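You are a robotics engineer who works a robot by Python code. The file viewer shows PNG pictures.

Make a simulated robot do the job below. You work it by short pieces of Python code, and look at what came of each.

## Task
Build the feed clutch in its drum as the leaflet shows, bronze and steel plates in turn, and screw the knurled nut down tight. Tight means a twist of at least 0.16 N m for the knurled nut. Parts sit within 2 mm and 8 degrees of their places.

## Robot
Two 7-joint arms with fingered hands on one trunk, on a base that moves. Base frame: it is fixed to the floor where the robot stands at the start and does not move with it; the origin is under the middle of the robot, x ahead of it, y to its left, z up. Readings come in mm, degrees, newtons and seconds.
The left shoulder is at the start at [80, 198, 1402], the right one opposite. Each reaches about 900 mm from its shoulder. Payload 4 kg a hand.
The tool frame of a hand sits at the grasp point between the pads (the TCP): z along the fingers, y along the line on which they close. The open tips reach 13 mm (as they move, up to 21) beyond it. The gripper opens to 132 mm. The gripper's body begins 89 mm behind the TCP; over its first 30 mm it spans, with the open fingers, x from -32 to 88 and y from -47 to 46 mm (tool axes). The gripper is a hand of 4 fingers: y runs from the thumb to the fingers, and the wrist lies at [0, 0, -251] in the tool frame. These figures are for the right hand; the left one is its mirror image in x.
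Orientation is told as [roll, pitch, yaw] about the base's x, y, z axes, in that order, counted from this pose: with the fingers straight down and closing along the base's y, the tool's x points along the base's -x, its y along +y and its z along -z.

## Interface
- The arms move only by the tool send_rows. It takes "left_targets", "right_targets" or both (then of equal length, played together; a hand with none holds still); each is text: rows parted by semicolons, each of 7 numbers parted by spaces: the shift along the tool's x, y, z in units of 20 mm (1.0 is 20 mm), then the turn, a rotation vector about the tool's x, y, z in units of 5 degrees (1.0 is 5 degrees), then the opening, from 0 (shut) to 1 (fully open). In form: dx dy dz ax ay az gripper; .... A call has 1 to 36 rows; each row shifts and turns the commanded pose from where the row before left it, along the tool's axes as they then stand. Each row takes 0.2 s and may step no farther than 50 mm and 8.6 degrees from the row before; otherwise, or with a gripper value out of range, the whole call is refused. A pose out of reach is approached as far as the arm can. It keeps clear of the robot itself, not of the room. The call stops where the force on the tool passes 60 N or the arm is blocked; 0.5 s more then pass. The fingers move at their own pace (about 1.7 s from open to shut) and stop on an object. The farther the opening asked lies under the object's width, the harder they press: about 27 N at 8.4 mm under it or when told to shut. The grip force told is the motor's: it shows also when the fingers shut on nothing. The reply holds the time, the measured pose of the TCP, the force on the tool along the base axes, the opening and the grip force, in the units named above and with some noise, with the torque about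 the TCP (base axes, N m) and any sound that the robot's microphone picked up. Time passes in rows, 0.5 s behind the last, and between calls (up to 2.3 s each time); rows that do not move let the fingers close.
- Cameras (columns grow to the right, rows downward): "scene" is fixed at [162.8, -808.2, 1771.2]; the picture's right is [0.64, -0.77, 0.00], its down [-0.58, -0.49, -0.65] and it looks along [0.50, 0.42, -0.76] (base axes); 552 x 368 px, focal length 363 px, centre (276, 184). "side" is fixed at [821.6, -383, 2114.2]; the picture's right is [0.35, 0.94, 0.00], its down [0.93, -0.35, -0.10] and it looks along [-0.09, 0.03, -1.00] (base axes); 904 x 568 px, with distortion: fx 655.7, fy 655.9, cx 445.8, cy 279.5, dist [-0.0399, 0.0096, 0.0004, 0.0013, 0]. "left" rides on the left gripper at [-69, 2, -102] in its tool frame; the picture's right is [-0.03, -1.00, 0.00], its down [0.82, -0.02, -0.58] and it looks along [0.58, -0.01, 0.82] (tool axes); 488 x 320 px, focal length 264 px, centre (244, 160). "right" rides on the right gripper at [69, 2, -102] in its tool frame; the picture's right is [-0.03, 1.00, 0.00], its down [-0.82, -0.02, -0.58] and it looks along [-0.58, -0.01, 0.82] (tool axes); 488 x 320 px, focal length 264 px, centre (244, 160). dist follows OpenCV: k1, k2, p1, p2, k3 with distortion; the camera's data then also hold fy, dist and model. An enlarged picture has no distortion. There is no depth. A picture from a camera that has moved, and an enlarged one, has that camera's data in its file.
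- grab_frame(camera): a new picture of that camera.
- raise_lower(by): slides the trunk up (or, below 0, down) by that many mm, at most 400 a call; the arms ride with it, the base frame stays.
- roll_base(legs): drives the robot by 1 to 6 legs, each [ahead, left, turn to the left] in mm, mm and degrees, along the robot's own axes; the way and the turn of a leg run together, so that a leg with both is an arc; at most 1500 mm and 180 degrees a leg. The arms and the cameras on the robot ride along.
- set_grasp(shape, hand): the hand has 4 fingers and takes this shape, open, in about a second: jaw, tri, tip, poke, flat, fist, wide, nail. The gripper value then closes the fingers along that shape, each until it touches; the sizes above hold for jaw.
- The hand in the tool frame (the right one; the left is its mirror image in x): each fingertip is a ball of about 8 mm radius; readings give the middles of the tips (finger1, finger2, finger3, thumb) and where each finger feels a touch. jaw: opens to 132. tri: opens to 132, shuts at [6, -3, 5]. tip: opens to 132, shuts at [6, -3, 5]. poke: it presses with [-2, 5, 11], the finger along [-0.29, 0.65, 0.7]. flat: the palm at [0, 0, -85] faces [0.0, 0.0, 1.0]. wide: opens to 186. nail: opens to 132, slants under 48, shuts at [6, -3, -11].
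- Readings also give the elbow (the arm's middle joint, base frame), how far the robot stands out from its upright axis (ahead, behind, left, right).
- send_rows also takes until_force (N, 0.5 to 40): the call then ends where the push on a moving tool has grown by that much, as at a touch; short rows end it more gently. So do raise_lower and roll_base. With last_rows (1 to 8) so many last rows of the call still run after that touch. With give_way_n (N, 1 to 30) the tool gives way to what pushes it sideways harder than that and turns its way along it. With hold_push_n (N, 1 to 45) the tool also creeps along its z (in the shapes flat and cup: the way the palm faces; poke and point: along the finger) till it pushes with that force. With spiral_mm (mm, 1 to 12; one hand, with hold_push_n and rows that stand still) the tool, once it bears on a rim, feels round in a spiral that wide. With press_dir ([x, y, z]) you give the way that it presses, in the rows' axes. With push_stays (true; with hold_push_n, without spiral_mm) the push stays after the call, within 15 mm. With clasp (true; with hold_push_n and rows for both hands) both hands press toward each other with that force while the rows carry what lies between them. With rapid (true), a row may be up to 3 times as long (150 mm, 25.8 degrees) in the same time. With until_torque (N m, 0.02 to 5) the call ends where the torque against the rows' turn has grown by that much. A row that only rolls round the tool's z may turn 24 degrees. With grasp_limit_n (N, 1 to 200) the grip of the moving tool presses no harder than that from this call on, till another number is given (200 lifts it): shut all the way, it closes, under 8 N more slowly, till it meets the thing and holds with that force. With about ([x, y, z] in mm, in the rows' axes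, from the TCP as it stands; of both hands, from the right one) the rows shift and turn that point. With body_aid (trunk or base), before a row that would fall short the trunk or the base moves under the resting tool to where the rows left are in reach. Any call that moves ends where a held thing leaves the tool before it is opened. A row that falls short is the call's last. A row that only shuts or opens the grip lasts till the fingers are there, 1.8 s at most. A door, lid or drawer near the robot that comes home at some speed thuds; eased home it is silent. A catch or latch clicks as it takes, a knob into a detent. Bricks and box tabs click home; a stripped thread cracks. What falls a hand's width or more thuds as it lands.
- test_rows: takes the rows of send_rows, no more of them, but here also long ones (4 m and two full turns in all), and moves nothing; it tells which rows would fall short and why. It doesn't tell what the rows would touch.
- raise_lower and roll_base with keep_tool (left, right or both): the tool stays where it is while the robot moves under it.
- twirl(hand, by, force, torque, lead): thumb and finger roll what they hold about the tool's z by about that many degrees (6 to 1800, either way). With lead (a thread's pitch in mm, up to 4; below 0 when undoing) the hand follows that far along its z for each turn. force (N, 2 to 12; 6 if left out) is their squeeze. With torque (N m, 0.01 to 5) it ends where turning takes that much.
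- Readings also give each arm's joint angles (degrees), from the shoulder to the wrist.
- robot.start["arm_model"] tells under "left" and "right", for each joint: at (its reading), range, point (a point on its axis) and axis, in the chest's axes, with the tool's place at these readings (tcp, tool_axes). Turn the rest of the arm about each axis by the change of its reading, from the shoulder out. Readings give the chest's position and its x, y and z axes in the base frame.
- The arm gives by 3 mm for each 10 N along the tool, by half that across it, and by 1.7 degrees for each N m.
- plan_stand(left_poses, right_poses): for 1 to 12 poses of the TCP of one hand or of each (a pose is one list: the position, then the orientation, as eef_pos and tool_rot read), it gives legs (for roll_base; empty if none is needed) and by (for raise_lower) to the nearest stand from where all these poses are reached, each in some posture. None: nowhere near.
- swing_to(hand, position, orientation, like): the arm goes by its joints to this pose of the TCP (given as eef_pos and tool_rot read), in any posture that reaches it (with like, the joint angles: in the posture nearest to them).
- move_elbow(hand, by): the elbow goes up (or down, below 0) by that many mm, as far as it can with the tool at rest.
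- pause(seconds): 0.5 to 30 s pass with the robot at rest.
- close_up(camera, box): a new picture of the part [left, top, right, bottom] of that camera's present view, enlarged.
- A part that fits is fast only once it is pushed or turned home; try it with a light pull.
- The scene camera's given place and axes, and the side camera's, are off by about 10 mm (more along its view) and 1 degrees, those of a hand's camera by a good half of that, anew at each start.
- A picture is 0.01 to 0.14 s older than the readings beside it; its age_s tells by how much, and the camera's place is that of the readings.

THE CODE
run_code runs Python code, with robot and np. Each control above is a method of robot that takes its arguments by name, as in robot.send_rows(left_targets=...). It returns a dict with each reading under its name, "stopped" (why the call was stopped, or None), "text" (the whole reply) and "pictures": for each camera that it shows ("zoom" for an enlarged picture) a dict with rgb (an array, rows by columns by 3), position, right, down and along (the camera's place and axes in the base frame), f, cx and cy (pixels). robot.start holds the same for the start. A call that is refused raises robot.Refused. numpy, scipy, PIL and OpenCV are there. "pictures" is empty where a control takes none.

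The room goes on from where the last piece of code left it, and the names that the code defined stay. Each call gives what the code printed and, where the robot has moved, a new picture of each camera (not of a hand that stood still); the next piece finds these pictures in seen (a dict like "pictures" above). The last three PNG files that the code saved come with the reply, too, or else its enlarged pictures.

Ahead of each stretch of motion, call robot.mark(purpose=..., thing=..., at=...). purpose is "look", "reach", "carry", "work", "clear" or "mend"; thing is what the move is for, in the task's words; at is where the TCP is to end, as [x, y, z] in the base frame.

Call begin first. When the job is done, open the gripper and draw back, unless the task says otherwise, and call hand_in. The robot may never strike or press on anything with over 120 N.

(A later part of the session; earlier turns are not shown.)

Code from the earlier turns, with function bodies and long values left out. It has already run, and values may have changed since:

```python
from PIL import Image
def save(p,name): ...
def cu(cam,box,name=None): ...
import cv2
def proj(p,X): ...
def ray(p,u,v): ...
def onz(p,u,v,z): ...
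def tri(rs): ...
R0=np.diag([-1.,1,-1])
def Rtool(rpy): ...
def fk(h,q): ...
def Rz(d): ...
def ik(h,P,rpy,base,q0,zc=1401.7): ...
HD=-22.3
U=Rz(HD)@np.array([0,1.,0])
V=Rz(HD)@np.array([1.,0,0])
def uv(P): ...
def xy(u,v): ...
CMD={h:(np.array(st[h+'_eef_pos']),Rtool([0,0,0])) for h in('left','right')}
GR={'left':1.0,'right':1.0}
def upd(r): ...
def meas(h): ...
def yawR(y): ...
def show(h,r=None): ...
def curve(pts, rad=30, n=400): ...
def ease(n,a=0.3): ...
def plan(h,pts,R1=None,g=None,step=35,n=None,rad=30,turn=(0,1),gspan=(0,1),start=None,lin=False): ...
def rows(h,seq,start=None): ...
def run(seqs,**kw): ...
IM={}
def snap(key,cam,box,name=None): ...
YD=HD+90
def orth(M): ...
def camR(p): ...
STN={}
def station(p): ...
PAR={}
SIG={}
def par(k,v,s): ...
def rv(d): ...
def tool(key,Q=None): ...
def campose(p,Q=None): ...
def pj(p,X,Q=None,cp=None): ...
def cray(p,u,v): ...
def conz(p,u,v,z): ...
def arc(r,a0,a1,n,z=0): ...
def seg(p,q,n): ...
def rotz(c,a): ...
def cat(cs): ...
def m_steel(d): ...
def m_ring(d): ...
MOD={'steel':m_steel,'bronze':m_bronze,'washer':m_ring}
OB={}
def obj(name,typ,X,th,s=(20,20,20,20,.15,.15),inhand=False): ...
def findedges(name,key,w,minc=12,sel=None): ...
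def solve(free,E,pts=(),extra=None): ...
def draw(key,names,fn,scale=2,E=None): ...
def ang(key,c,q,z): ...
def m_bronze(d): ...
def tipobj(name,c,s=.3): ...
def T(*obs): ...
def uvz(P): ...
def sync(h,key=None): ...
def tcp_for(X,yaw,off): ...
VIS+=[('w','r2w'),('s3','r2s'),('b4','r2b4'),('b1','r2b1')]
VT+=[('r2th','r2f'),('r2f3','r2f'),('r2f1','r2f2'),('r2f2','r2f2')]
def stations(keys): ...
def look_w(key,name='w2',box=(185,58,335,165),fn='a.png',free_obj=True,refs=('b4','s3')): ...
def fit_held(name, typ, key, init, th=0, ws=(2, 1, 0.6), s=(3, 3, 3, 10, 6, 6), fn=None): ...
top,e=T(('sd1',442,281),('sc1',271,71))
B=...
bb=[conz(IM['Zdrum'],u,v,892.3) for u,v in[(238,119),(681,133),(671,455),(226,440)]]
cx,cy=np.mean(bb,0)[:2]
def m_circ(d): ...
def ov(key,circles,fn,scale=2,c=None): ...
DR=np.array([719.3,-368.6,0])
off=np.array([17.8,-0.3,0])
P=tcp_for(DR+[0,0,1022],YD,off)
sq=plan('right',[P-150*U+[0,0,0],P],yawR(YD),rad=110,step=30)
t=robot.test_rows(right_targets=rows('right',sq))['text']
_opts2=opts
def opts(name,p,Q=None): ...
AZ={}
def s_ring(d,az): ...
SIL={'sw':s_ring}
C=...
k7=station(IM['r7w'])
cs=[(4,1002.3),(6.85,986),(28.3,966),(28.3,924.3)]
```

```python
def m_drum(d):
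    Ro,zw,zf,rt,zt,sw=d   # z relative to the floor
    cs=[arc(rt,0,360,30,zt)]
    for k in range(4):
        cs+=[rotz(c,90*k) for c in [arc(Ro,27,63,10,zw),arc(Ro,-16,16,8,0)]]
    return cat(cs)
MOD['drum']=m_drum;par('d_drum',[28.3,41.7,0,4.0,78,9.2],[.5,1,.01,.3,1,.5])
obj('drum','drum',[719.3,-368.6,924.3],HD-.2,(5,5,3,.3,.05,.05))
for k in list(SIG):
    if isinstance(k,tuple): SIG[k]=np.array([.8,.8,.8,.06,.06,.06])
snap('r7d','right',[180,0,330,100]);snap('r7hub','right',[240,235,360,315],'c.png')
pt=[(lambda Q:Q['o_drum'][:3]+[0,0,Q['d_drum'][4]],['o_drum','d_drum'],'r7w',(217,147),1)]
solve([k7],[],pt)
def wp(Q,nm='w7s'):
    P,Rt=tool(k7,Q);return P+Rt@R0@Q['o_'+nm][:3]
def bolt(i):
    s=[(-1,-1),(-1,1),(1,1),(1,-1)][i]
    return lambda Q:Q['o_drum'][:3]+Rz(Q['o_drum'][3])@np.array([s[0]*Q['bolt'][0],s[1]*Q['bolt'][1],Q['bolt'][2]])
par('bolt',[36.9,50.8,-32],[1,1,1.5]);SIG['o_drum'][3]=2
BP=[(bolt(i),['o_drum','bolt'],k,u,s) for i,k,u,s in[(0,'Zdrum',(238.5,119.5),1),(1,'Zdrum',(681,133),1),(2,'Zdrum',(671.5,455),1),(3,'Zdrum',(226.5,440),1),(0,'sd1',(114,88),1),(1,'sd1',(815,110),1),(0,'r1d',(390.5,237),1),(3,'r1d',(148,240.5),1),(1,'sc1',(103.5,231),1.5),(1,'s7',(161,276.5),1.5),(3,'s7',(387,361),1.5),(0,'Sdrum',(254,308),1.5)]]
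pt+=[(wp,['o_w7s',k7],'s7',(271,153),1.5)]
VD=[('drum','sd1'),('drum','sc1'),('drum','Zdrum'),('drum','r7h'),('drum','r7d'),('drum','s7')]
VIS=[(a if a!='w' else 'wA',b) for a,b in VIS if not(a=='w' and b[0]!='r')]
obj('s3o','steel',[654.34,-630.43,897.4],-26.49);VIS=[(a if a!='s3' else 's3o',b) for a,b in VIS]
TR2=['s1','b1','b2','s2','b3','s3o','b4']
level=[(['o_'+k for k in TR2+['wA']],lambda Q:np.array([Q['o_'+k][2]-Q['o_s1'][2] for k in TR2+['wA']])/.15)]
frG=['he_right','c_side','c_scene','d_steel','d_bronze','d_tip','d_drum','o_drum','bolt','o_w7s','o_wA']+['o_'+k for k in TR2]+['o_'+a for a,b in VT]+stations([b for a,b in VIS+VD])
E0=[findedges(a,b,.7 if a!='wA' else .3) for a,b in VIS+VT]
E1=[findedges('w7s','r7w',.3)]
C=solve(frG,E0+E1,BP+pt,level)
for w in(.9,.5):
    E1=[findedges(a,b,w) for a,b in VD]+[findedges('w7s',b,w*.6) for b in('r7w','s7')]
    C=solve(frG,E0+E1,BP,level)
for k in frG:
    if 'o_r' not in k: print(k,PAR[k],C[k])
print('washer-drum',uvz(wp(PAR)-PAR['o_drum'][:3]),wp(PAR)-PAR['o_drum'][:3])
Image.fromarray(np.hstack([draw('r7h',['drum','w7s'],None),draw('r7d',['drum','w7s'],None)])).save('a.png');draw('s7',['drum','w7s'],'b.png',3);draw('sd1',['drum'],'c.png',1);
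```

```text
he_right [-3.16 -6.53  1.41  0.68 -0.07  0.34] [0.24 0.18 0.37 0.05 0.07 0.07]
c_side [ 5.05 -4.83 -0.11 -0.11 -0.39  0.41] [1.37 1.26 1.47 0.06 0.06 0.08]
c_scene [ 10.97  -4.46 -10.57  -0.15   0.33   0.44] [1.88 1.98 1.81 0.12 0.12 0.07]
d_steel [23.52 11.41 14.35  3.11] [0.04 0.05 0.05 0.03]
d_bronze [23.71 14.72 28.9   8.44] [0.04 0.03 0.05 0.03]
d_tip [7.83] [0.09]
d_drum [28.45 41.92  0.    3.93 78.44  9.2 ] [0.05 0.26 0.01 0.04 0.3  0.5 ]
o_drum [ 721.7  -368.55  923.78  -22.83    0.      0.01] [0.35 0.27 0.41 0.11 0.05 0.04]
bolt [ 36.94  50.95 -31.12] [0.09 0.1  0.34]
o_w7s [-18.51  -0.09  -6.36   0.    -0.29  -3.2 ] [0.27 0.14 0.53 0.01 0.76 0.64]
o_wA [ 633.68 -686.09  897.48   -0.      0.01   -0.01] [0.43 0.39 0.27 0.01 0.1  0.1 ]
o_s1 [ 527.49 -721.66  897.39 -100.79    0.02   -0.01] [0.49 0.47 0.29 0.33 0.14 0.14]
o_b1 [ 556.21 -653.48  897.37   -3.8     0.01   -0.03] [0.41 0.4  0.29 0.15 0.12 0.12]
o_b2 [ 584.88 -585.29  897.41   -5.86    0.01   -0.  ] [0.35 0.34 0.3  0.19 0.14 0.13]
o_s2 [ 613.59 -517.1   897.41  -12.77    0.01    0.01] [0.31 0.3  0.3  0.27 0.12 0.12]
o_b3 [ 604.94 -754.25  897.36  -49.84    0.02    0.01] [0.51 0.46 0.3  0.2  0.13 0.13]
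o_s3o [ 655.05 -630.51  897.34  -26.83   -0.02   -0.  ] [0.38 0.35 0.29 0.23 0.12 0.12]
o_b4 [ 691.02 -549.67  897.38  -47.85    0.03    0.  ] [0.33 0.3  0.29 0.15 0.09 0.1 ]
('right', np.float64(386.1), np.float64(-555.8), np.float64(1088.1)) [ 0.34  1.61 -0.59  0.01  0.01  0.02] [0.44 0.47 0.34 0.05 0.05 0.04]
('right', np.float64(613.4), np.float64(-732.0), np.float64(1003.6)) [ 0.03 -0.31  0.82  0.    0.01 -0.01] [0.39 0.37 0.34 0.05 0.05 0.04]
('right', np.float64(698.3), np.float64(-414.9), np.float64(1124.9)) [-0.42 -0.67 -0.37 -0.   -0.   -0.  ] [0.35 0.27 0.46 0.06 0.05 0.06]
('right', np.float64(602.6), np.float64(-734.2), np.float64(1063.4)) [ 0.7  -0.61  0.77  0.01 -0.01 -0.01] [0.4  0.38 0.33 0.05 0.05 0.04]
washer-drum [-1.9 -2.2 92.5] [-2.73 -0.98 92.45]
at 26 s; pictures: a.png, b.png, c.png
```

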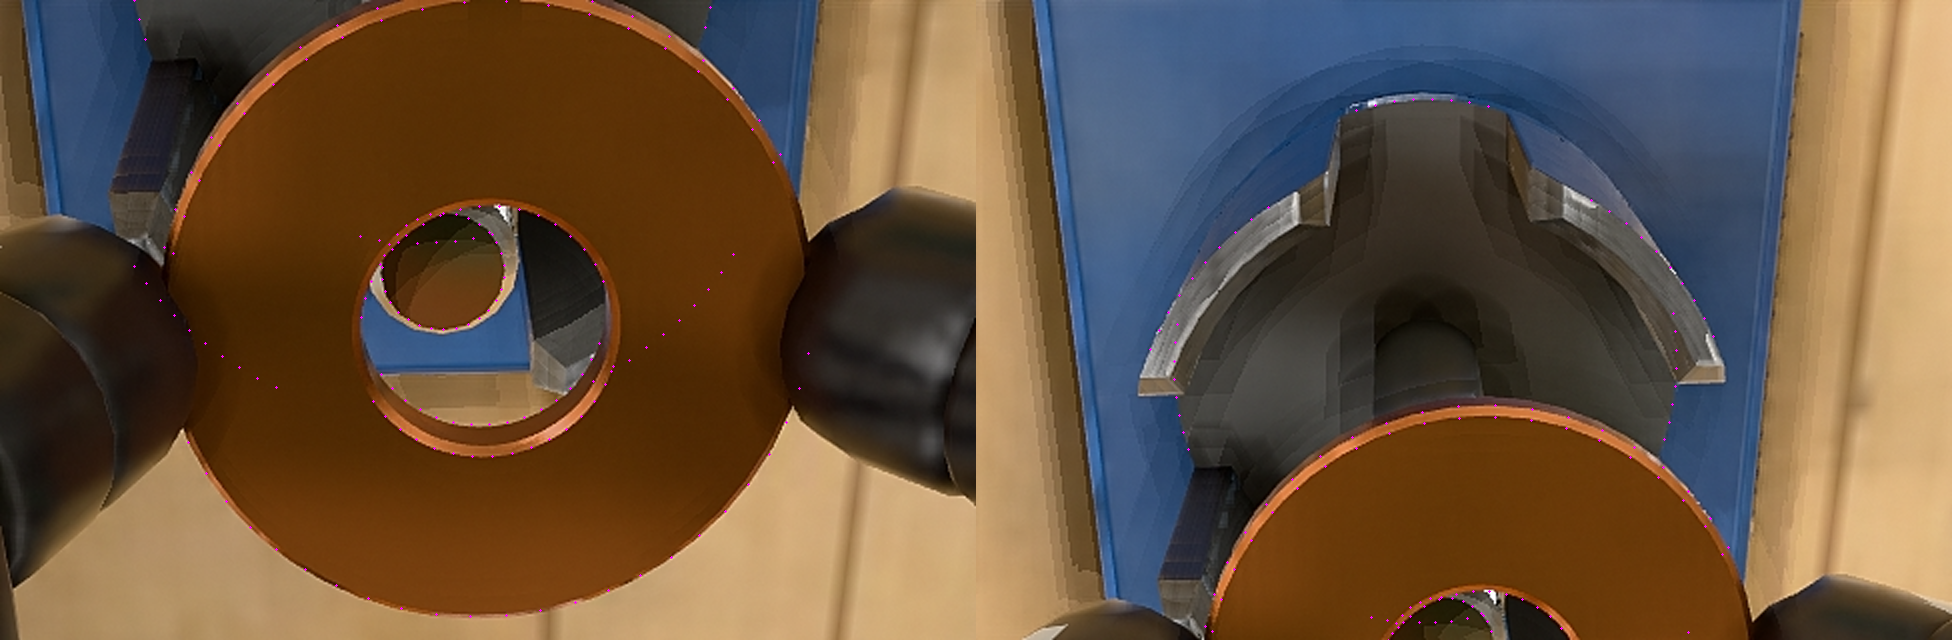

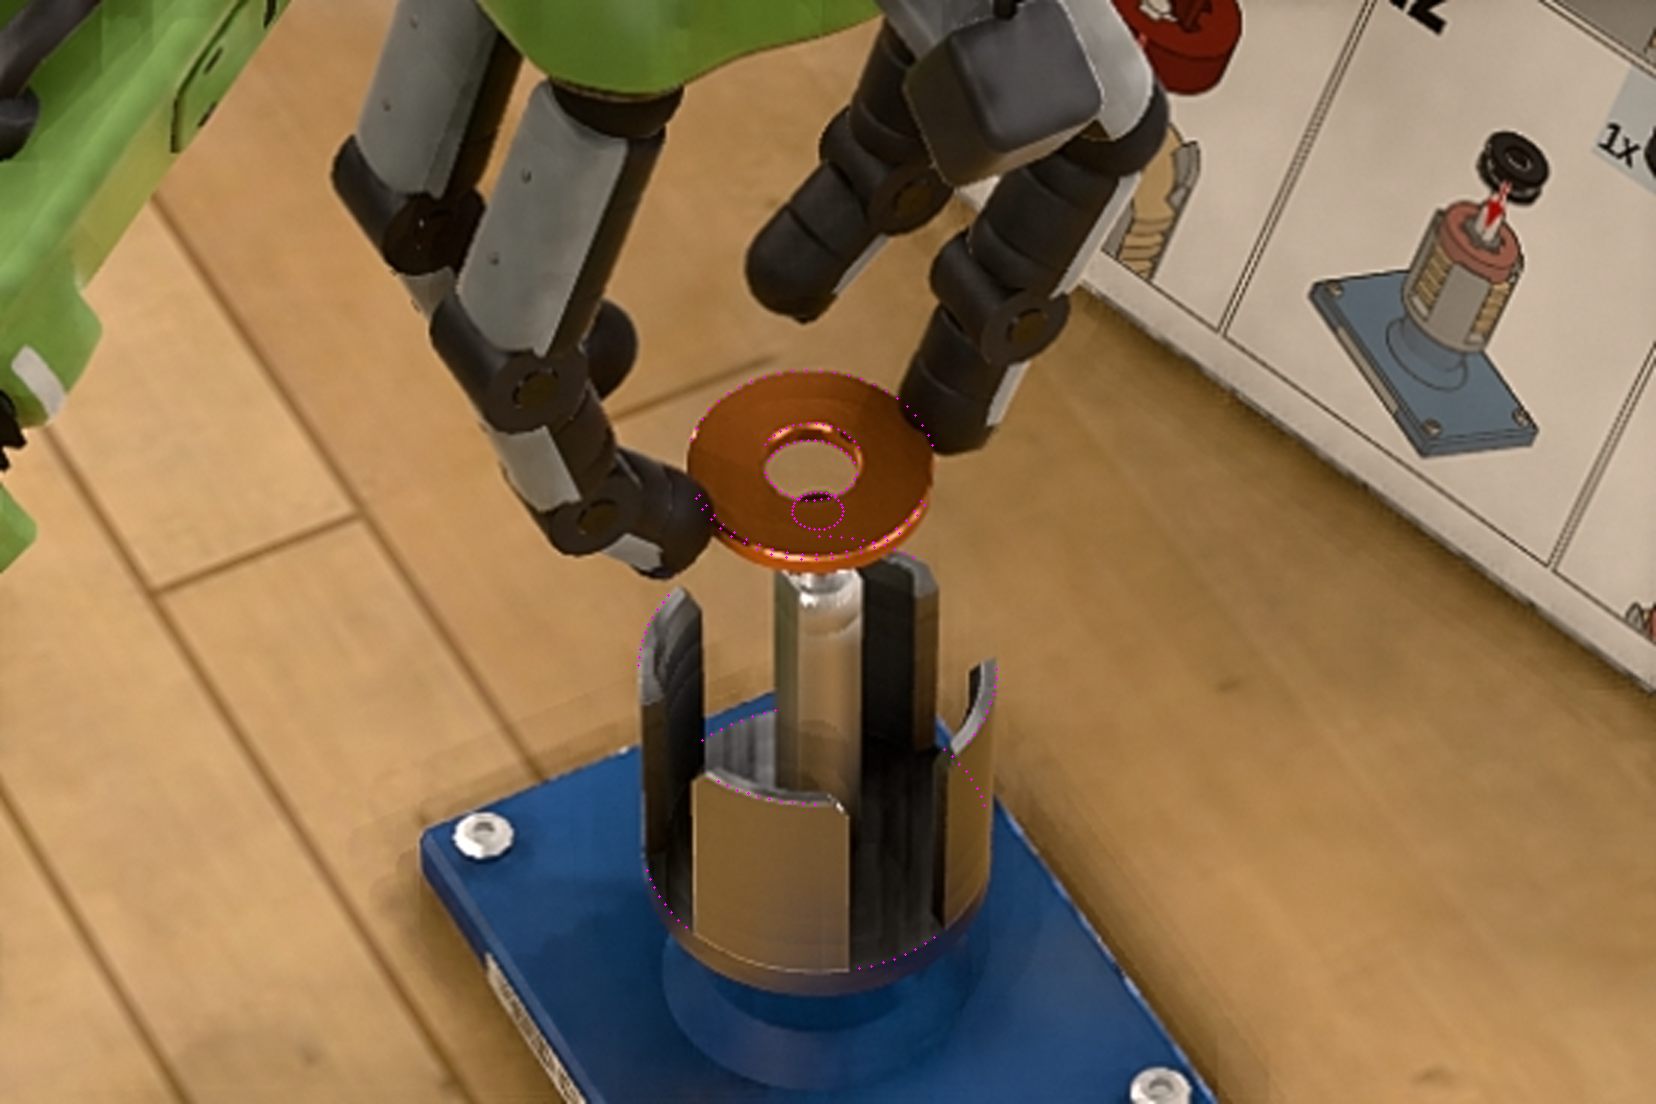

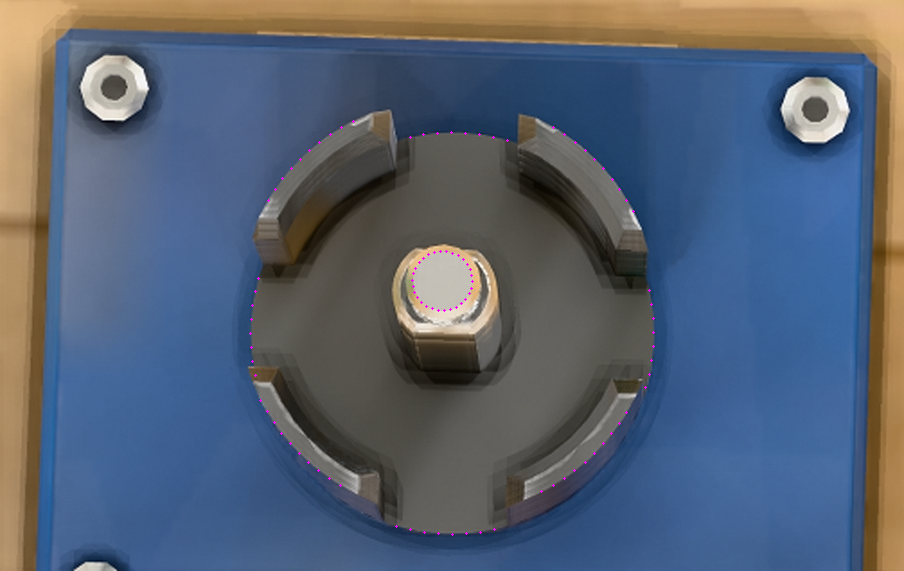

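```python
def resync(h,k):
    CMD[h]=tool(k);return CMD[h]
DR=PAR['o_drum'][:3].copy();YDR=PAR['o_drum'][3]
resync('right',k7)
YD=YDR+90
def place(h,name,ztop,yaw,c=None):
    # tool pose that puts the held part's top centre on the drum's axis, ztop above the drum floor
    R=yawR(yaw);c=R0@PAR['o_'+name][:3] if c is None else c
    return PAR['o_drum'][:3]+[0,0,ztop]-R@c,R
P1,R=place('right','w7s',86,YD);P2,_=place('right','w7s',71,YD)
robot.mark(purpose='carry',thing='thrust washer',at=place('right','w7s',13,YD)[0].round(1).tolist())
r=run({'right':plan('right',[P1,P2],R,n=6,rad=3,turn=(0,.4))},until_force=5)
snap('r8w','right',[195,55,325,155]);snap('r8d','right',[170,0,340,110]);snap('s8','scene',[250,145,305,205])
campose(IM['r8w']);k8=station(IM['r8w']);SIG[k8]=np.array([1,1,1,.06,.06,.06])
def newheld(new,old,k,s=(2,2,2,5,5,5)):
    OB[new]=dict(OB[old],stn=k);par('o_'+new,PAR['o_'+old],s)
def wpos(nm,Q=None):
    Q=Q or PAR;P,Rt=tool(OB[nm]['stn'],Q);M=Rt@R0;d=Q['o_'+nm];Rm=M@rv([d[4],d[5],0])@Rz(d[3])
    return P+M@d[:3],Rm
def report(nm):
    X,Rm=wpos(nm);d=X-PAR['o_drum'][:3]
    print(nm,'in tool',(R0@PAR['o_'+nm][:3]).round(2),'vs drum u,v,z',np.array([d@U,d@V,d[2]]).round(2),'yaw vs drum',round(np.degrees(np.arctan2(Rm[1,0],Rm[0,0]))-PAR['o_drum'][3],2),'tilt u,v',np.degrees([Rm[:,2]@U,Rm[:,2]@V]).round(1))
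newheld('w8','w7s',k8,(2,2,2,.01,5,5));PAR[k8][:3]=CMD['right'][0]-STN[k8][0]
for w in(1.2,.7,.4):
    E=[findedges('drum',b,w) for b in('r8w','r8d')]+[findedges('w8',b,w*.7) for b in('r8w','s8')]
    C=solve([k8,'o_w8'],E)
report('w8');print(tool(k8)[0]-CMD['right'][0],C)
draw('r8w',['drum','w8'],'a.png');draw('s8',['drum','w8'],'b.png',2);
```

```text
right t 28.1 stop None pos [727.8, -350.9, 999.5] rot [0.0, -0.4, 67.2] F [-0.6, -0.4, -0.3] M [0.04, -0.05, 0.0] w 30.8 g 1.1
   tips [[17.8, 24.5, 5.0], [-18.4, 18.5, 4.2], [-17.0, -18.0, 3.7], [18.2, -24.6, 5.2]] q [-24.0, -5.4, 56.1, 62.5, 119.8, 148.4, -36.1] {'right_touch': [[18.0, 18.3, 5.3], None, None, [18.4, -19.4, 5.3]]}
   err [-1.   0.6 -1.6]
w8 in tool [18.6  -0.09  6.34] vs drum u,v,z [ 0.09  0.1  69.71] yaw vs drum 90.03 tilt u,v [-4.  -0.1]
[ 0.14  0.11 -1.2 ] {('right', np.float64(700.1), np.float64(-414.3), np.float64(1100.9)): array([0.08, 0.13, 0.31, 0.06, 0.05, 0.06]), 'o_w8': array([0.11, 0.07, 0.24, 0.01, 0.81, 0.59])}
at 28 s; pictures: scene, right, side, a.png, b.png
```

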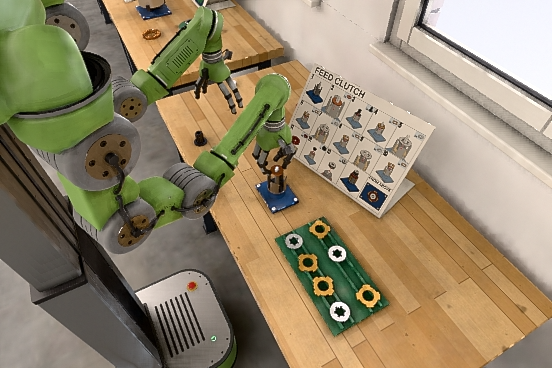

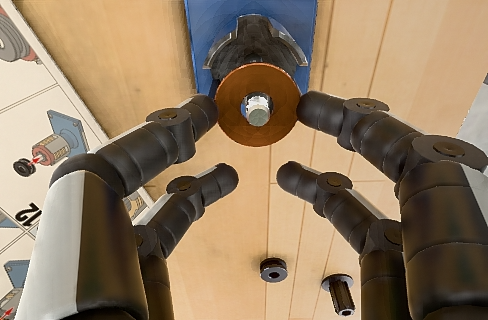

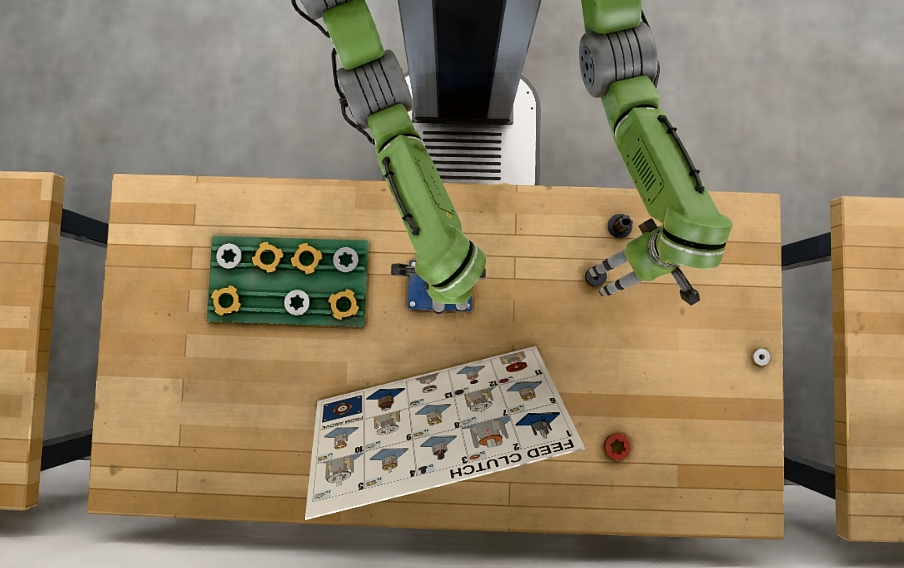

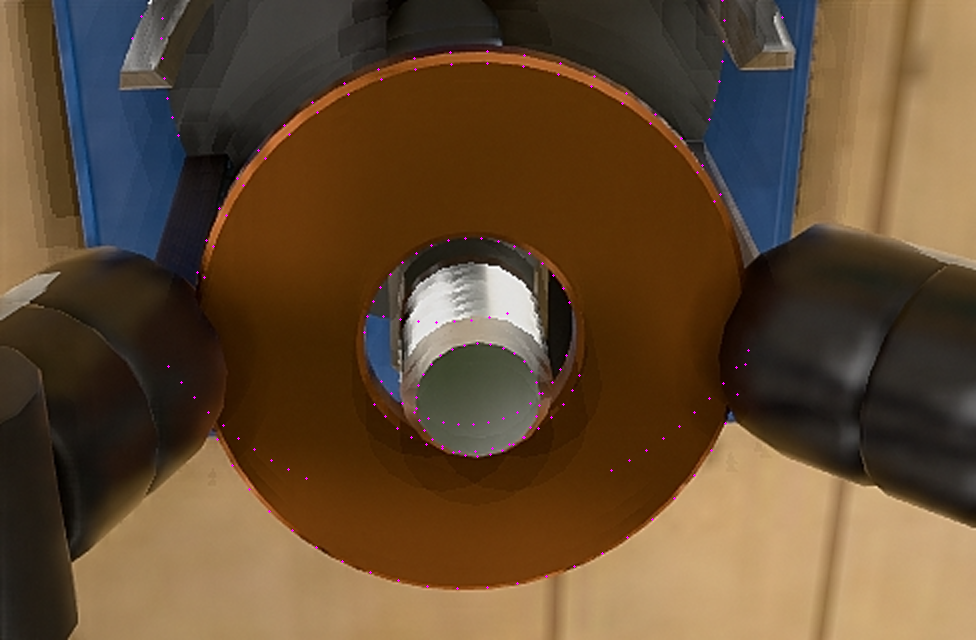

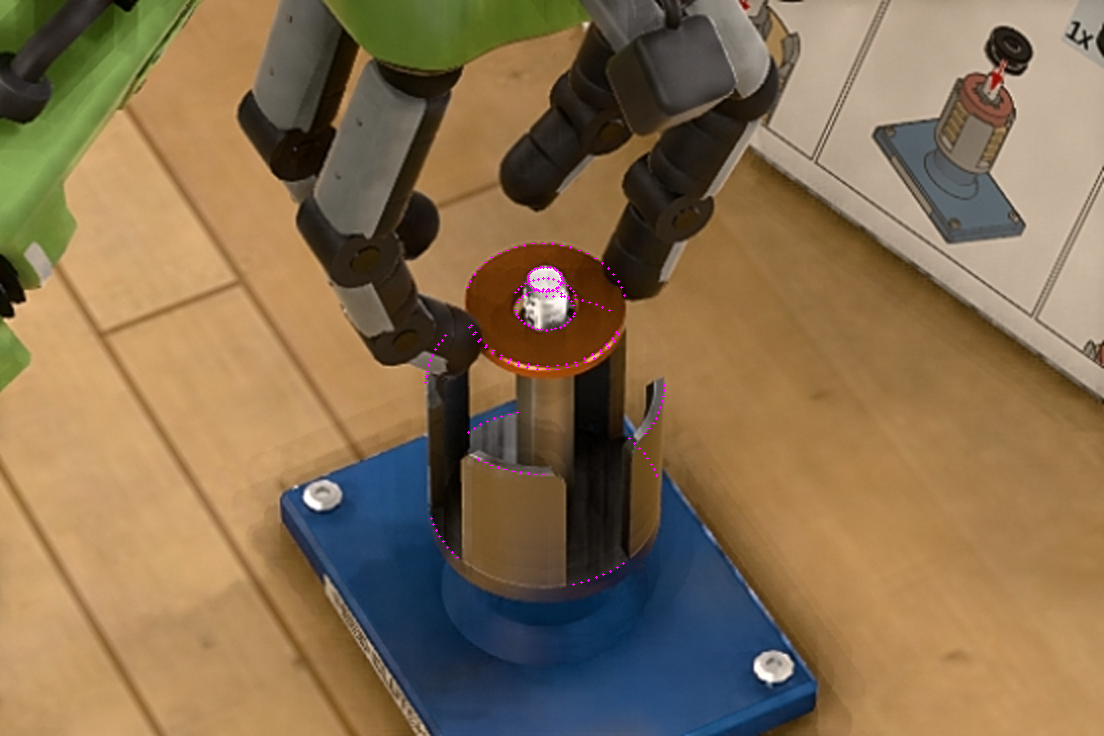

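```python
P0,R=resync('right',k8)
R=yawR(YD)
Pb=P0-0.25*U-0.1*V
zs=[-2.5,-5.5,-8.5,-12,-16,-20,-24,-28,-33,-38,-43,-48,-52,-54.5,-55.5]
r=run({'right':[(Pb+[0,0,z],R,GR['right']) for z in zs]},until_force=4)
snap('r9w','right',[175,20,345,160],'a.png');snap('s9','scene',[250,150,305,210],'b.png');
```

```text
right t 31.6 stop None pos [728.2, -351.4, 944.0] rot [0.0, -0.4, 67.3] F [-0.1, 0.1, 0.1] M [0.03, 0.01, 0.0] w 31.4 g 4.2
   tips [[17.8, 24.5, 5.0], [-18.3, 20.8, 5.3], [-18.4, -19.6, 5.8], [18.2, -24.6, 5.2]] q [-23.9, -3.0, 44.2, 66.1, 128.9, 136.4, -27.1] {'right_touch': [[18.0, 18.0, 4.9], None, None, [19.2, -19.2, 4.5]]}
   err [-0.6  0.1 -0.4]
at 32 s; pictures: scene, right, side, a.png, b.png
```

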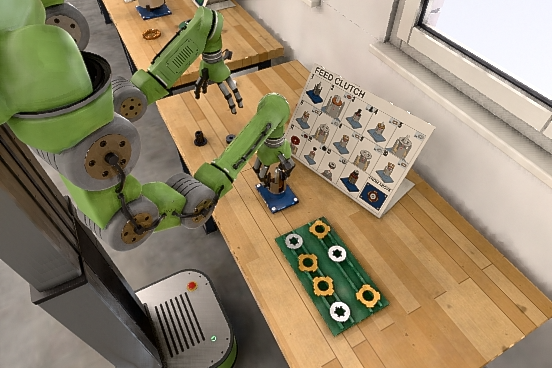

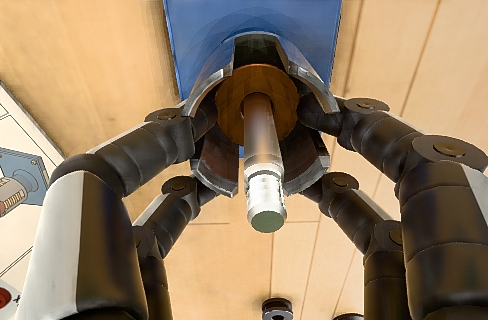

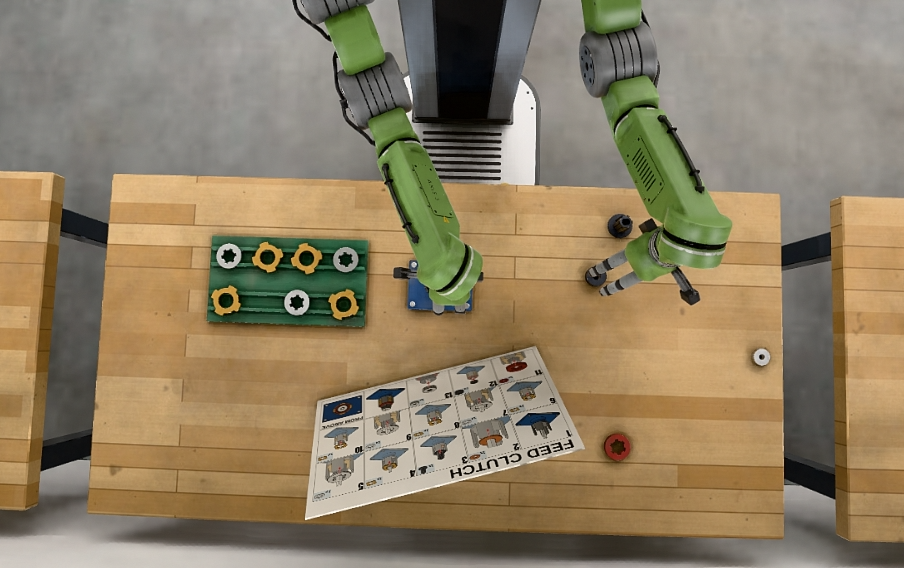

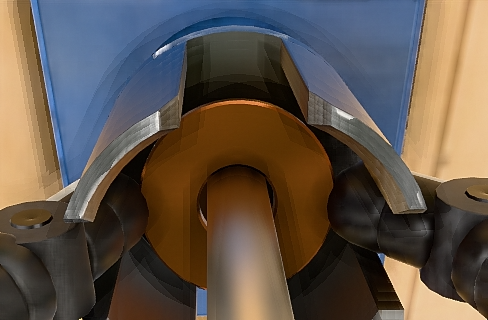

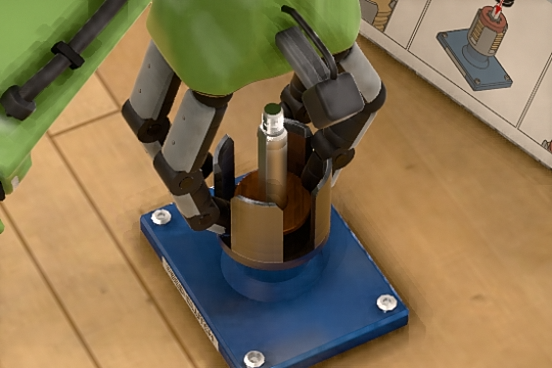

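```python
def m_hub(d):
    rt,rb,fl,Rf,hf=d
    a=np.degrees(np.arcsin(fl/rb));L=np.sqrt(rb*rb-fl*fl)*.8
    cs=[arc(rb,-a+6,a-6,8),arc(rb,180-a+6,180+a-6,8),seg([-L,fl,0],[L,fl,0],8),seg([-L,-fl,0],[L,-fl,0],8),arc(Rf,0,360,48,-hf)]
    cs+=[arc(rt,60*k+14,60*k+46,5) for k in range(6)]
    return cat(cs)
MOD['hub']=m_hub;par('d_hub',[11.1,7.2,5.6,22,40],[.5,.5,.5,1,1.5])
H,e=T(('Zhub',551,107),('Shub',155,165),('sc2',172,115));print(H,e)
d=conz(IM['Zhub'],567,86.5,H[2])-conz(IM['Zhub'],535,87,H[2]);print(np.degrees(np.arctan2(d[1],d[0])))
d=conz(IM['l0a'],238,226,H[2])-conz(IM['l0a'],196,207,H[2]);a0=np.degrees(np.arctan2(d[1],d[0]))%180;print(a0)
obj('hub','hub',H,a0)
kl0=station(IM['l0a']);campose(IM['l0a']);SIG[kl0]=np.array([.8,.8,.8,.06,.06,.06])
f=lambda Q:Q['o_hub'][:3]
pt=[(f,['o_hub'],'Zhub',(551,107),1),(f,['o_hub'],'sc2',(172,115),1),(f,['o_hub'],'l0a',(206,240),1),(lambda Q:Q['o_hub'][:3]-[0,0,Q['d_hub'][4]],['o_hub','d_hub'],'l0a',(242,134),3)]
fh=['o_hub','d_hub','he_left',kl0]
solve(fh,[],pt)
VH=[('hub','Zhub'),('hub','sc2'),('hub','l0a')]
for w in(1,.6,.5):
    E=[findedges(a,b,w,8) for a,b in VH];C=solve(fh,E)
for k in fh: print(k,PAR[k],C[k])
Image.fromarray(np.hstack([draw('l0a',['hub'],None),draw('r7hub',['hub'],None)])).save('a.png');draw('Zhub',['hub'],'b.png',1);
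```

```text
[737.2  -8.8 923.2] [0.1 0.2 0.3]
69.87987242167752
69.65306893064937
o_hub [737.27  -8.26 922.44  71.45  -0.04  -0.11] [0.08 0.11 0.18 2.62 0.13 0.11]
d_hub [10.61  7.5   6.14 23.33 41.12] [0.07 0.09 0.09 0.07 0.23]
he_left [ 2.42 -4.21  3.41 -0.38  0.16 -0.1 ] [1.7  1.77 1.26 0.3  0.38 0.49]
('left', np.float64(880.6), np.float64(-39.9), np.float64(1137.9)) [-0.05 -0.11 -0.09 -0.    0.    0.  ] [0.79 0.79 0.79 0.06 0.06 0.06]
at 32 s; pictures: a.png, b.png
```

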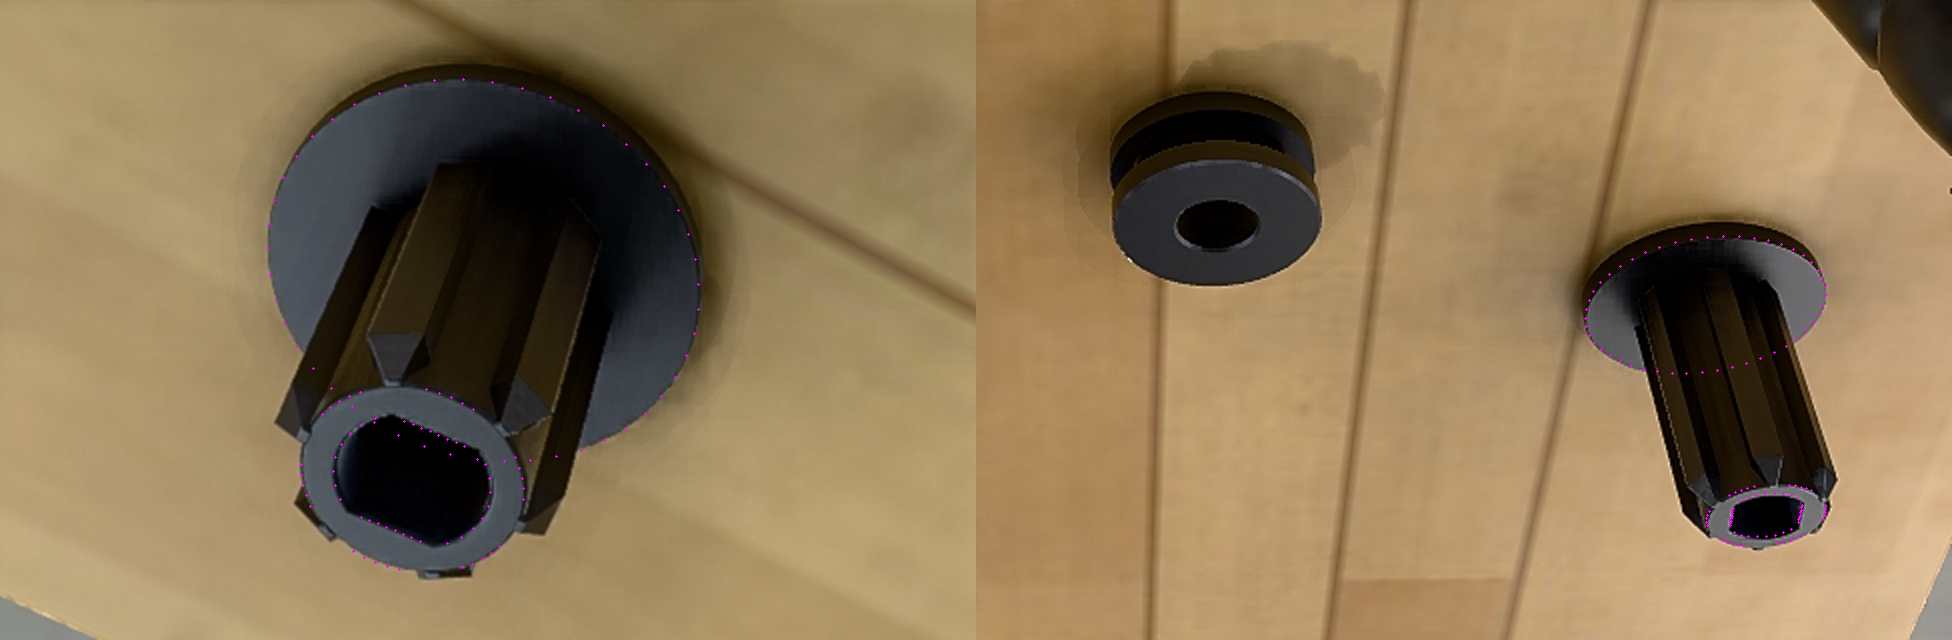

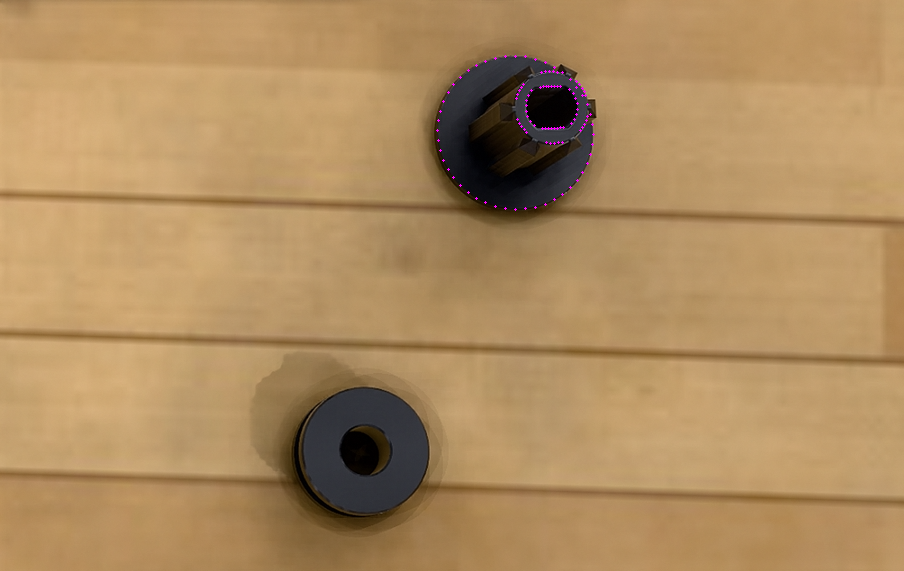

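```python
P0,R=CMD['right']
robot.mark(purpose='clear',thing='thrust washer',at=P0.round(1).tolist())
r=run({'right':[(P0,R,0.54)]*2})
print(r['text'][-300:])
snap('s10','scene',[250,150,305,210],'a.png');snap('r10','right',[175,20,345,160],'b.png');
```

```text
right t 33.1 stop None pos [727.5, -352.6, 946.2] rot [0.0, -0.3, 67.3] F [-0.3, -0.2, -1.0] M [-0.01, -0.01, 0.0] w 70.5 g 0.0
   tips [[18.6, 43.2, 5.0], [-18.2, 42.5, 5.5], [-18.0, -43.3, 5.1], [17.6, -42.8, 6.0]] q [-23.8, -2.9, 44.2, 66.0, 128.8, 136.4, -27.2] {}
   err [-1.3 -1.1  1.8]
 about the tool's z of: [210.0, -160.0]
trunk travel left (down, up): [-817.0, 23.0]
robot x, y, heading: [293.8, -152.2, -22.6]
stands out: [550.0, 275.0, 376.0, 286.0]
chest position: [297.2, -150.2, 1410.8]
chest axes: [[0.9241, -0.3821, -0.0019], [0.3821, 0.9241, -0.0006], [0.002, -0.0002, 1.0]]
at 33 s; pictures: scene, right, side, a.png, b.png
```

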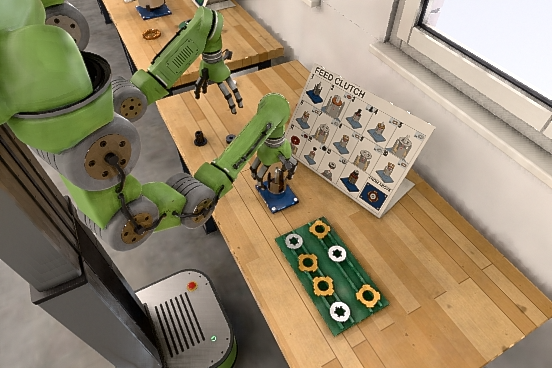

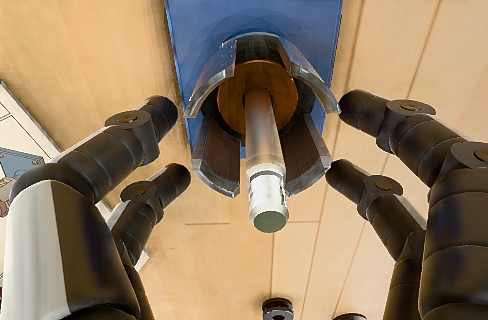

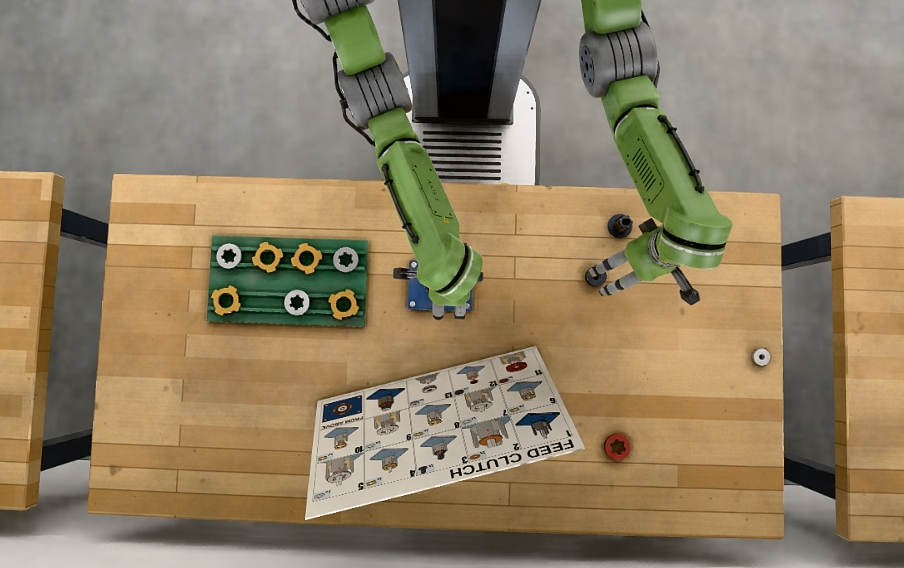

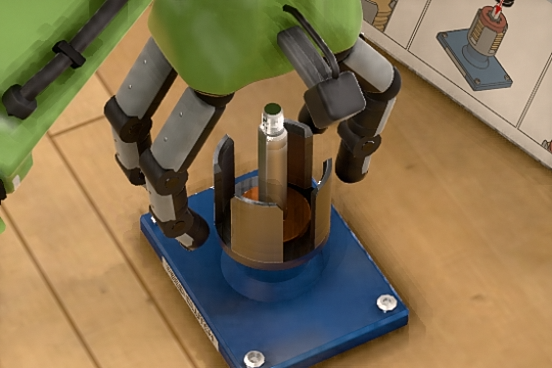

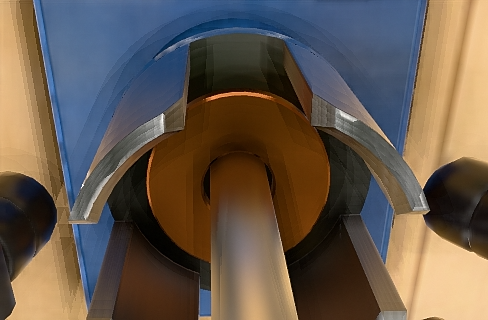

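```python
campose(IM['r10']);k10=station(IM['r10']);SIG[k10]=np.array([1,1,1,.06,.06,.06]);PAR[k10][:3]=CMD['right'][0]-STN[k10][0]
obj('wD','sw',DR+[0,0,4],0,(1,1,3,.01,3,3))
for w in(.8,.5,.3):
    E=[findedges('drum','r10',w)]+[findedges('wD',b,w,8) for b in('r10','s10')];C=solve([k10,'o_wD'],E)
print('washer vs drum',PAR['o_wD']-np.r_[DR,0,0,0],tool(k10)[0]-CMD['right'][0])
draw('r10',['wD','drum'],'a.png')
resync('right',k10)
yb=PAR['o_b4'][3]+90
Pr=tcp_for([*PAR['o_b4'][:2],945],yb,np.array([18.1,0,0]))
P0=CMD['right'][0]
sr=plan('right',[P0-85*U+[0,0,25],Pr],yawR(yb),g=0.54,rad=50,turn=(.4,1),n=12)
CMD['left']=tool(kl0)
yh=70.5
Pl=tcp_for([*PAR['o_hub'][:2],970],yh,np.array([-18.1,0,0]))
sl=plan('left',[Pl],yawR(yh),g=0.36,n=12)
t=robot.test_rows(right_targets=rows('right',sr),left_targets=rows('left',sl))['text'];print(t)
robot.mark(purpose='reach',thing='hub (left hand); first bronze plate (right hand)',at=Pl.round(1).tolist())
if 'fall short' not in t:
    r=run({'right':sr,'left':sl})
    snap('l1h','left',[175,25,315,125],'b.png');snap('l1f','left',[130,85,240,205]);snap('l1f2','left',[255,80,365,205])
```

```text
washer vs drum [-0.51 -0.02  4.23 -0.    1.09 -0.25] [-0.27 -0.63  0.41]
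every row is in reach
left fingertips at the last pose, as now bent (base frame): [[667.0, 18.0, 965.0], [655.0, -16.0, 965.0], [794.0, -66.0, 965.0], [806.0, -32.0, 965.0]]
right fingertips at the last pose, as now bent (base frame): [[661.0, -517.0, 941.0], [688.0, -493.0, 941.0], [746.0, -557.0, 941.0], [719.0, -581.0, 941.0]]
right t 36.1 stop None pos [703.0, -538.5, 944.9] rot [0.0, 0.0, 42.0] F [0.7, 0.7, 0.4] M [0.0, -0.01, 0.0] w 70.9 g 0.1
   tips [[18.6, 43.2, 5.0], [-18.2, 42.5, 5.5], [-18.0, -43.3, 5.1], [17.4, -44.2, 4.4]] q [0.6, 1.4, 39.8, 66.3, 128.2, 137.1, -26.9] {}
   err [-1.4 -1.  -0.1]
left t 36.1 stop None pos [729.6, -25.0, 971.9] rot [-0.1, 0.1, 70.5] F [0.4, 0.0, 1.1] M [-0.02, 0.01, 0.01] w 43.1 g 0.1
   tips [[-18.1, 26.5, 3.6], [18.2, 27.0, 2.8], [17.7, -26.9, 4.0], [-18.8, -28.8, 4.4]] q [17.5, -34.2, 52.6, 97.0, 114.9, 154.0, -79.8] {}
   err [-1.6  0.3  1.9]
at 36 s; pictures: scene, right, left, side, a.png, b.png
```

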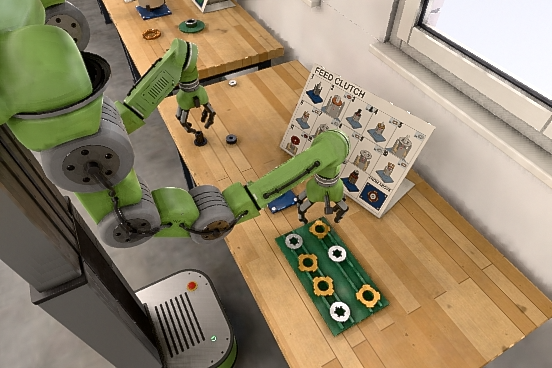

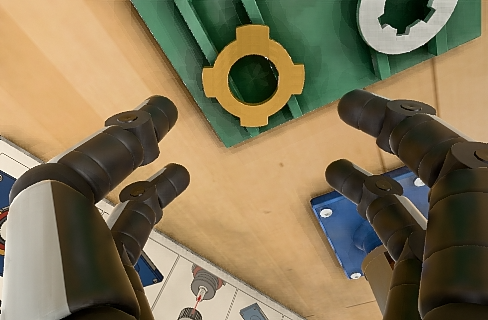

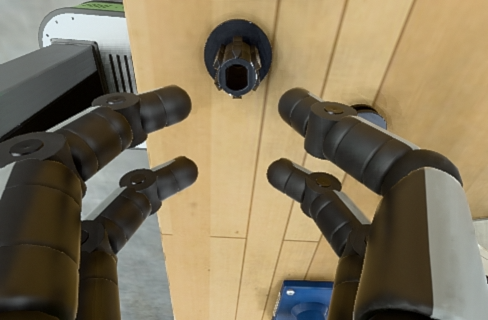

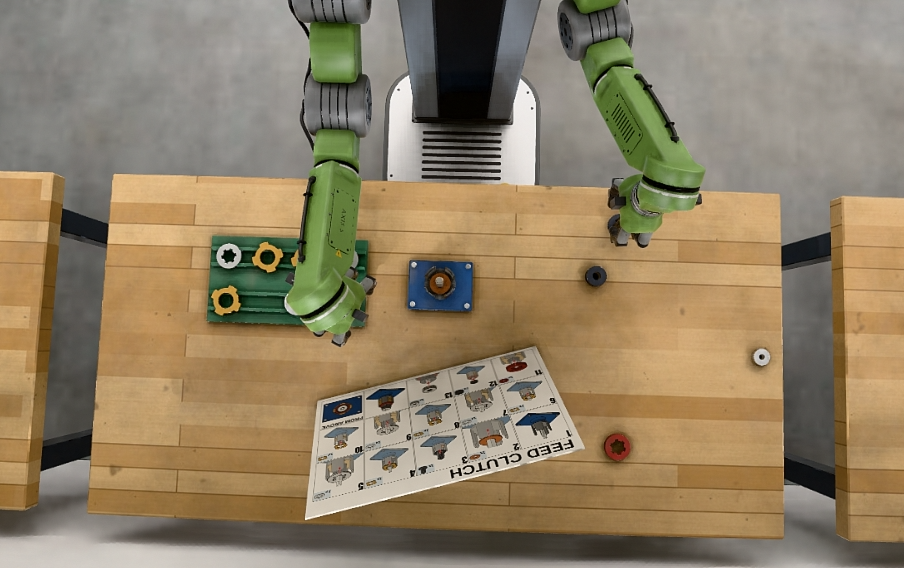

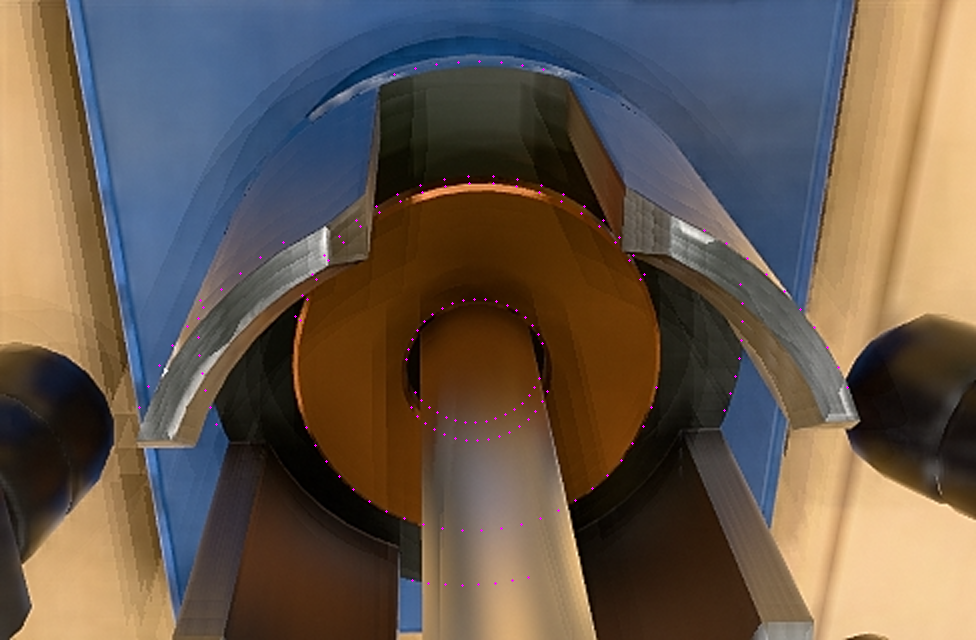

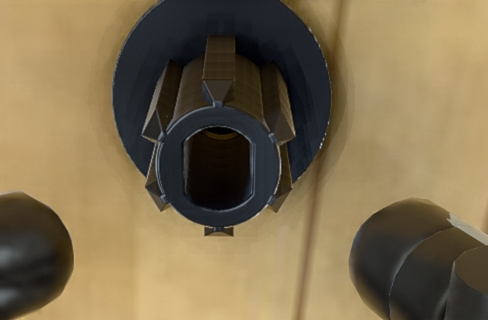

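```python
snap('l1h','left',[188,10,288,105]);snap('l1f','left',[115,75,225,205]);snap('l1f2','left',[250,75,360,205]);snap('l1d','left',[255,265,345,320],'c.png')
campose(IM['l1h']);kl1=station(IM['l1h']);SIG[kl1]=np.array([.8,.8,.8,.06,.06,.06])
def s_hub(d,az):
    rt,rb,fl,Rf,hf,rs,ws,hs=d
    a=np.degrees(np.arcsin(fl/rb));L=np.sqrt(rb*rb-fl*fl)*.8
    cs=[arc(rb,-a+6,a-6,8),arc(rb,180-a+6,180+a-6,8),seg([-L,fl,0],[L,fl,0],8),seg([-L,-fl,0],[L,-fl,0],8),arc(Rf,az-125,az+125,40,-hf)]
    cs+=[arc(rt,60*k+14,60*k+46,5) for k in range(6)]
    for k in range(6):
        da=(60*k-az+180)%360-180
        cs.append(rotz(seg([rs,-ws*.7,-hs],[rs,ws*.7,-hs],3),60*k))
        if abs(da)<75:
            for s in(-1,1): cs.append(rotz(seg([rs,s*ws,-hs-1],[rs,s*ws,-hf+1],8),60*k))
    return cat(cs)
SIL['hub2']=s_hub;par('d_hub2',[*PAR['d_hub'],13.9,2.7,3.5],[.3,.3,.3,.3,.5,.5,.4,1])
OB['hub']['t']='hub2';PAR['o_hub'][3]=70.5
for nm,c in zip(['f1','f2','f3','th'],[[-18,31,5],[18,31,5],[18,-31,5],[-18,-31,5]]): tipobj('l1'+nm,c,[.3,4,1])
def hp(key,u,v): p=IM[key];return (np.array([u,v])-[244,160])/264*p['f']+[p['cx'],p['cy']]
tp=[(lambda Q:Q['o_hub'][:3],['o_hub'],'l1h',hp('l1h',237.5,78),3)]
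for nm,key,u in [('l1f1','l1f',(172,104)),('l1f2','l1f',(184,172)),('l1th','l1f2',(297,107)),('l1f3','l1f2',(281,173))]:
    tp.append((lambda Q,nm=nm:(lambda t:t[0]+t[1]@Q['o_'+nm][:3])(tool(kl1,Q)),['o_'+nm],key,hp(key,*u),4))
VLT=[('l1f1','l1f'),('l1f2','l1f'),('l1th','l1f2'),('l1f3','l1f2')]
sym=[(['o_'+a for a,b in VLT],lambda Q:np.array([Q['o_l1f1'][1]+Q['o_l1th'][1],Q['o_l1f2'][1]+Q['o_l1f3'][1]])/1.)]
fh=['o_hub','d_hub2','he_left',kl0,kl1]+['o_'+a for a,b in VLT]
E=[findedges(a,b,.5,8) for a,b in VH]
solve(fh,E,tp,sym)
VH2=VH+[('hub','l1h'),('hub','r7hub')]
for w in(1.2,.7,.45,.4):
    E=[findedges(a,b,min(w,.8),6) for a,b in VH2]+[findedges(a,b,w+.3) for a,b in VLT];C=solve(fh,E,[],sym)
for k in fh: print(k,PAR[k],C[k])
draw('l1h',['hub'],'a.png');Image.fromarray(np.hstack([draw('l1f',['l1f1','l1f2'],None),draw('l1f2',['l1th','l1f3'],None)])).save('b.png')
```

```text
o_hub [737.25  -8.52 922.93  71.57   0.03  -0.08] [0.06 0.09 0.1  0.3  0.11 0.09]
d_hub2 [10.57  7.43  6.19 23.36 41.07 14.05  2.81  3.72] [0.06 0.07 0.06 0.06 0.14 0.05 0.05 0.15]
he_left [ 4.03 -5.01  2.58 -0.21  0.16  0.18] [0.62 0.58 0.67 0.19 0.2  0.25]
('left', np.float64(880.6), np.float64(-39.9), np.float64(1137.9)) [ 0.29  0.72 -0.26  0.02  0.   -0.  ] [0.55 0.5  0.62 0.06 0.06 0.06]
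('left', np.float64(751.0), np.float64(42.1), np.float64(1072.4)) [ 1.09  0.96 -0.46 -0.01 -0.02 -0.  ] [0.35 0.38 0.59 0.06 0.06 0.06]
o_l1f1 [-18.08  25.85   5.62] [0.27 0.37 0.77]
o_l1f2 [17.99 25.7   4.88] [0.28 0.35 0.59]
o_l1th [-18.18 -26.84   5.72] [0.27 0.37 0.79]
o_l1f3 [ 18.03 -24.64   4.8 ] [0.28 0.35 0.61]
at 36 s; pictures: c.png, a.png, b.png
```

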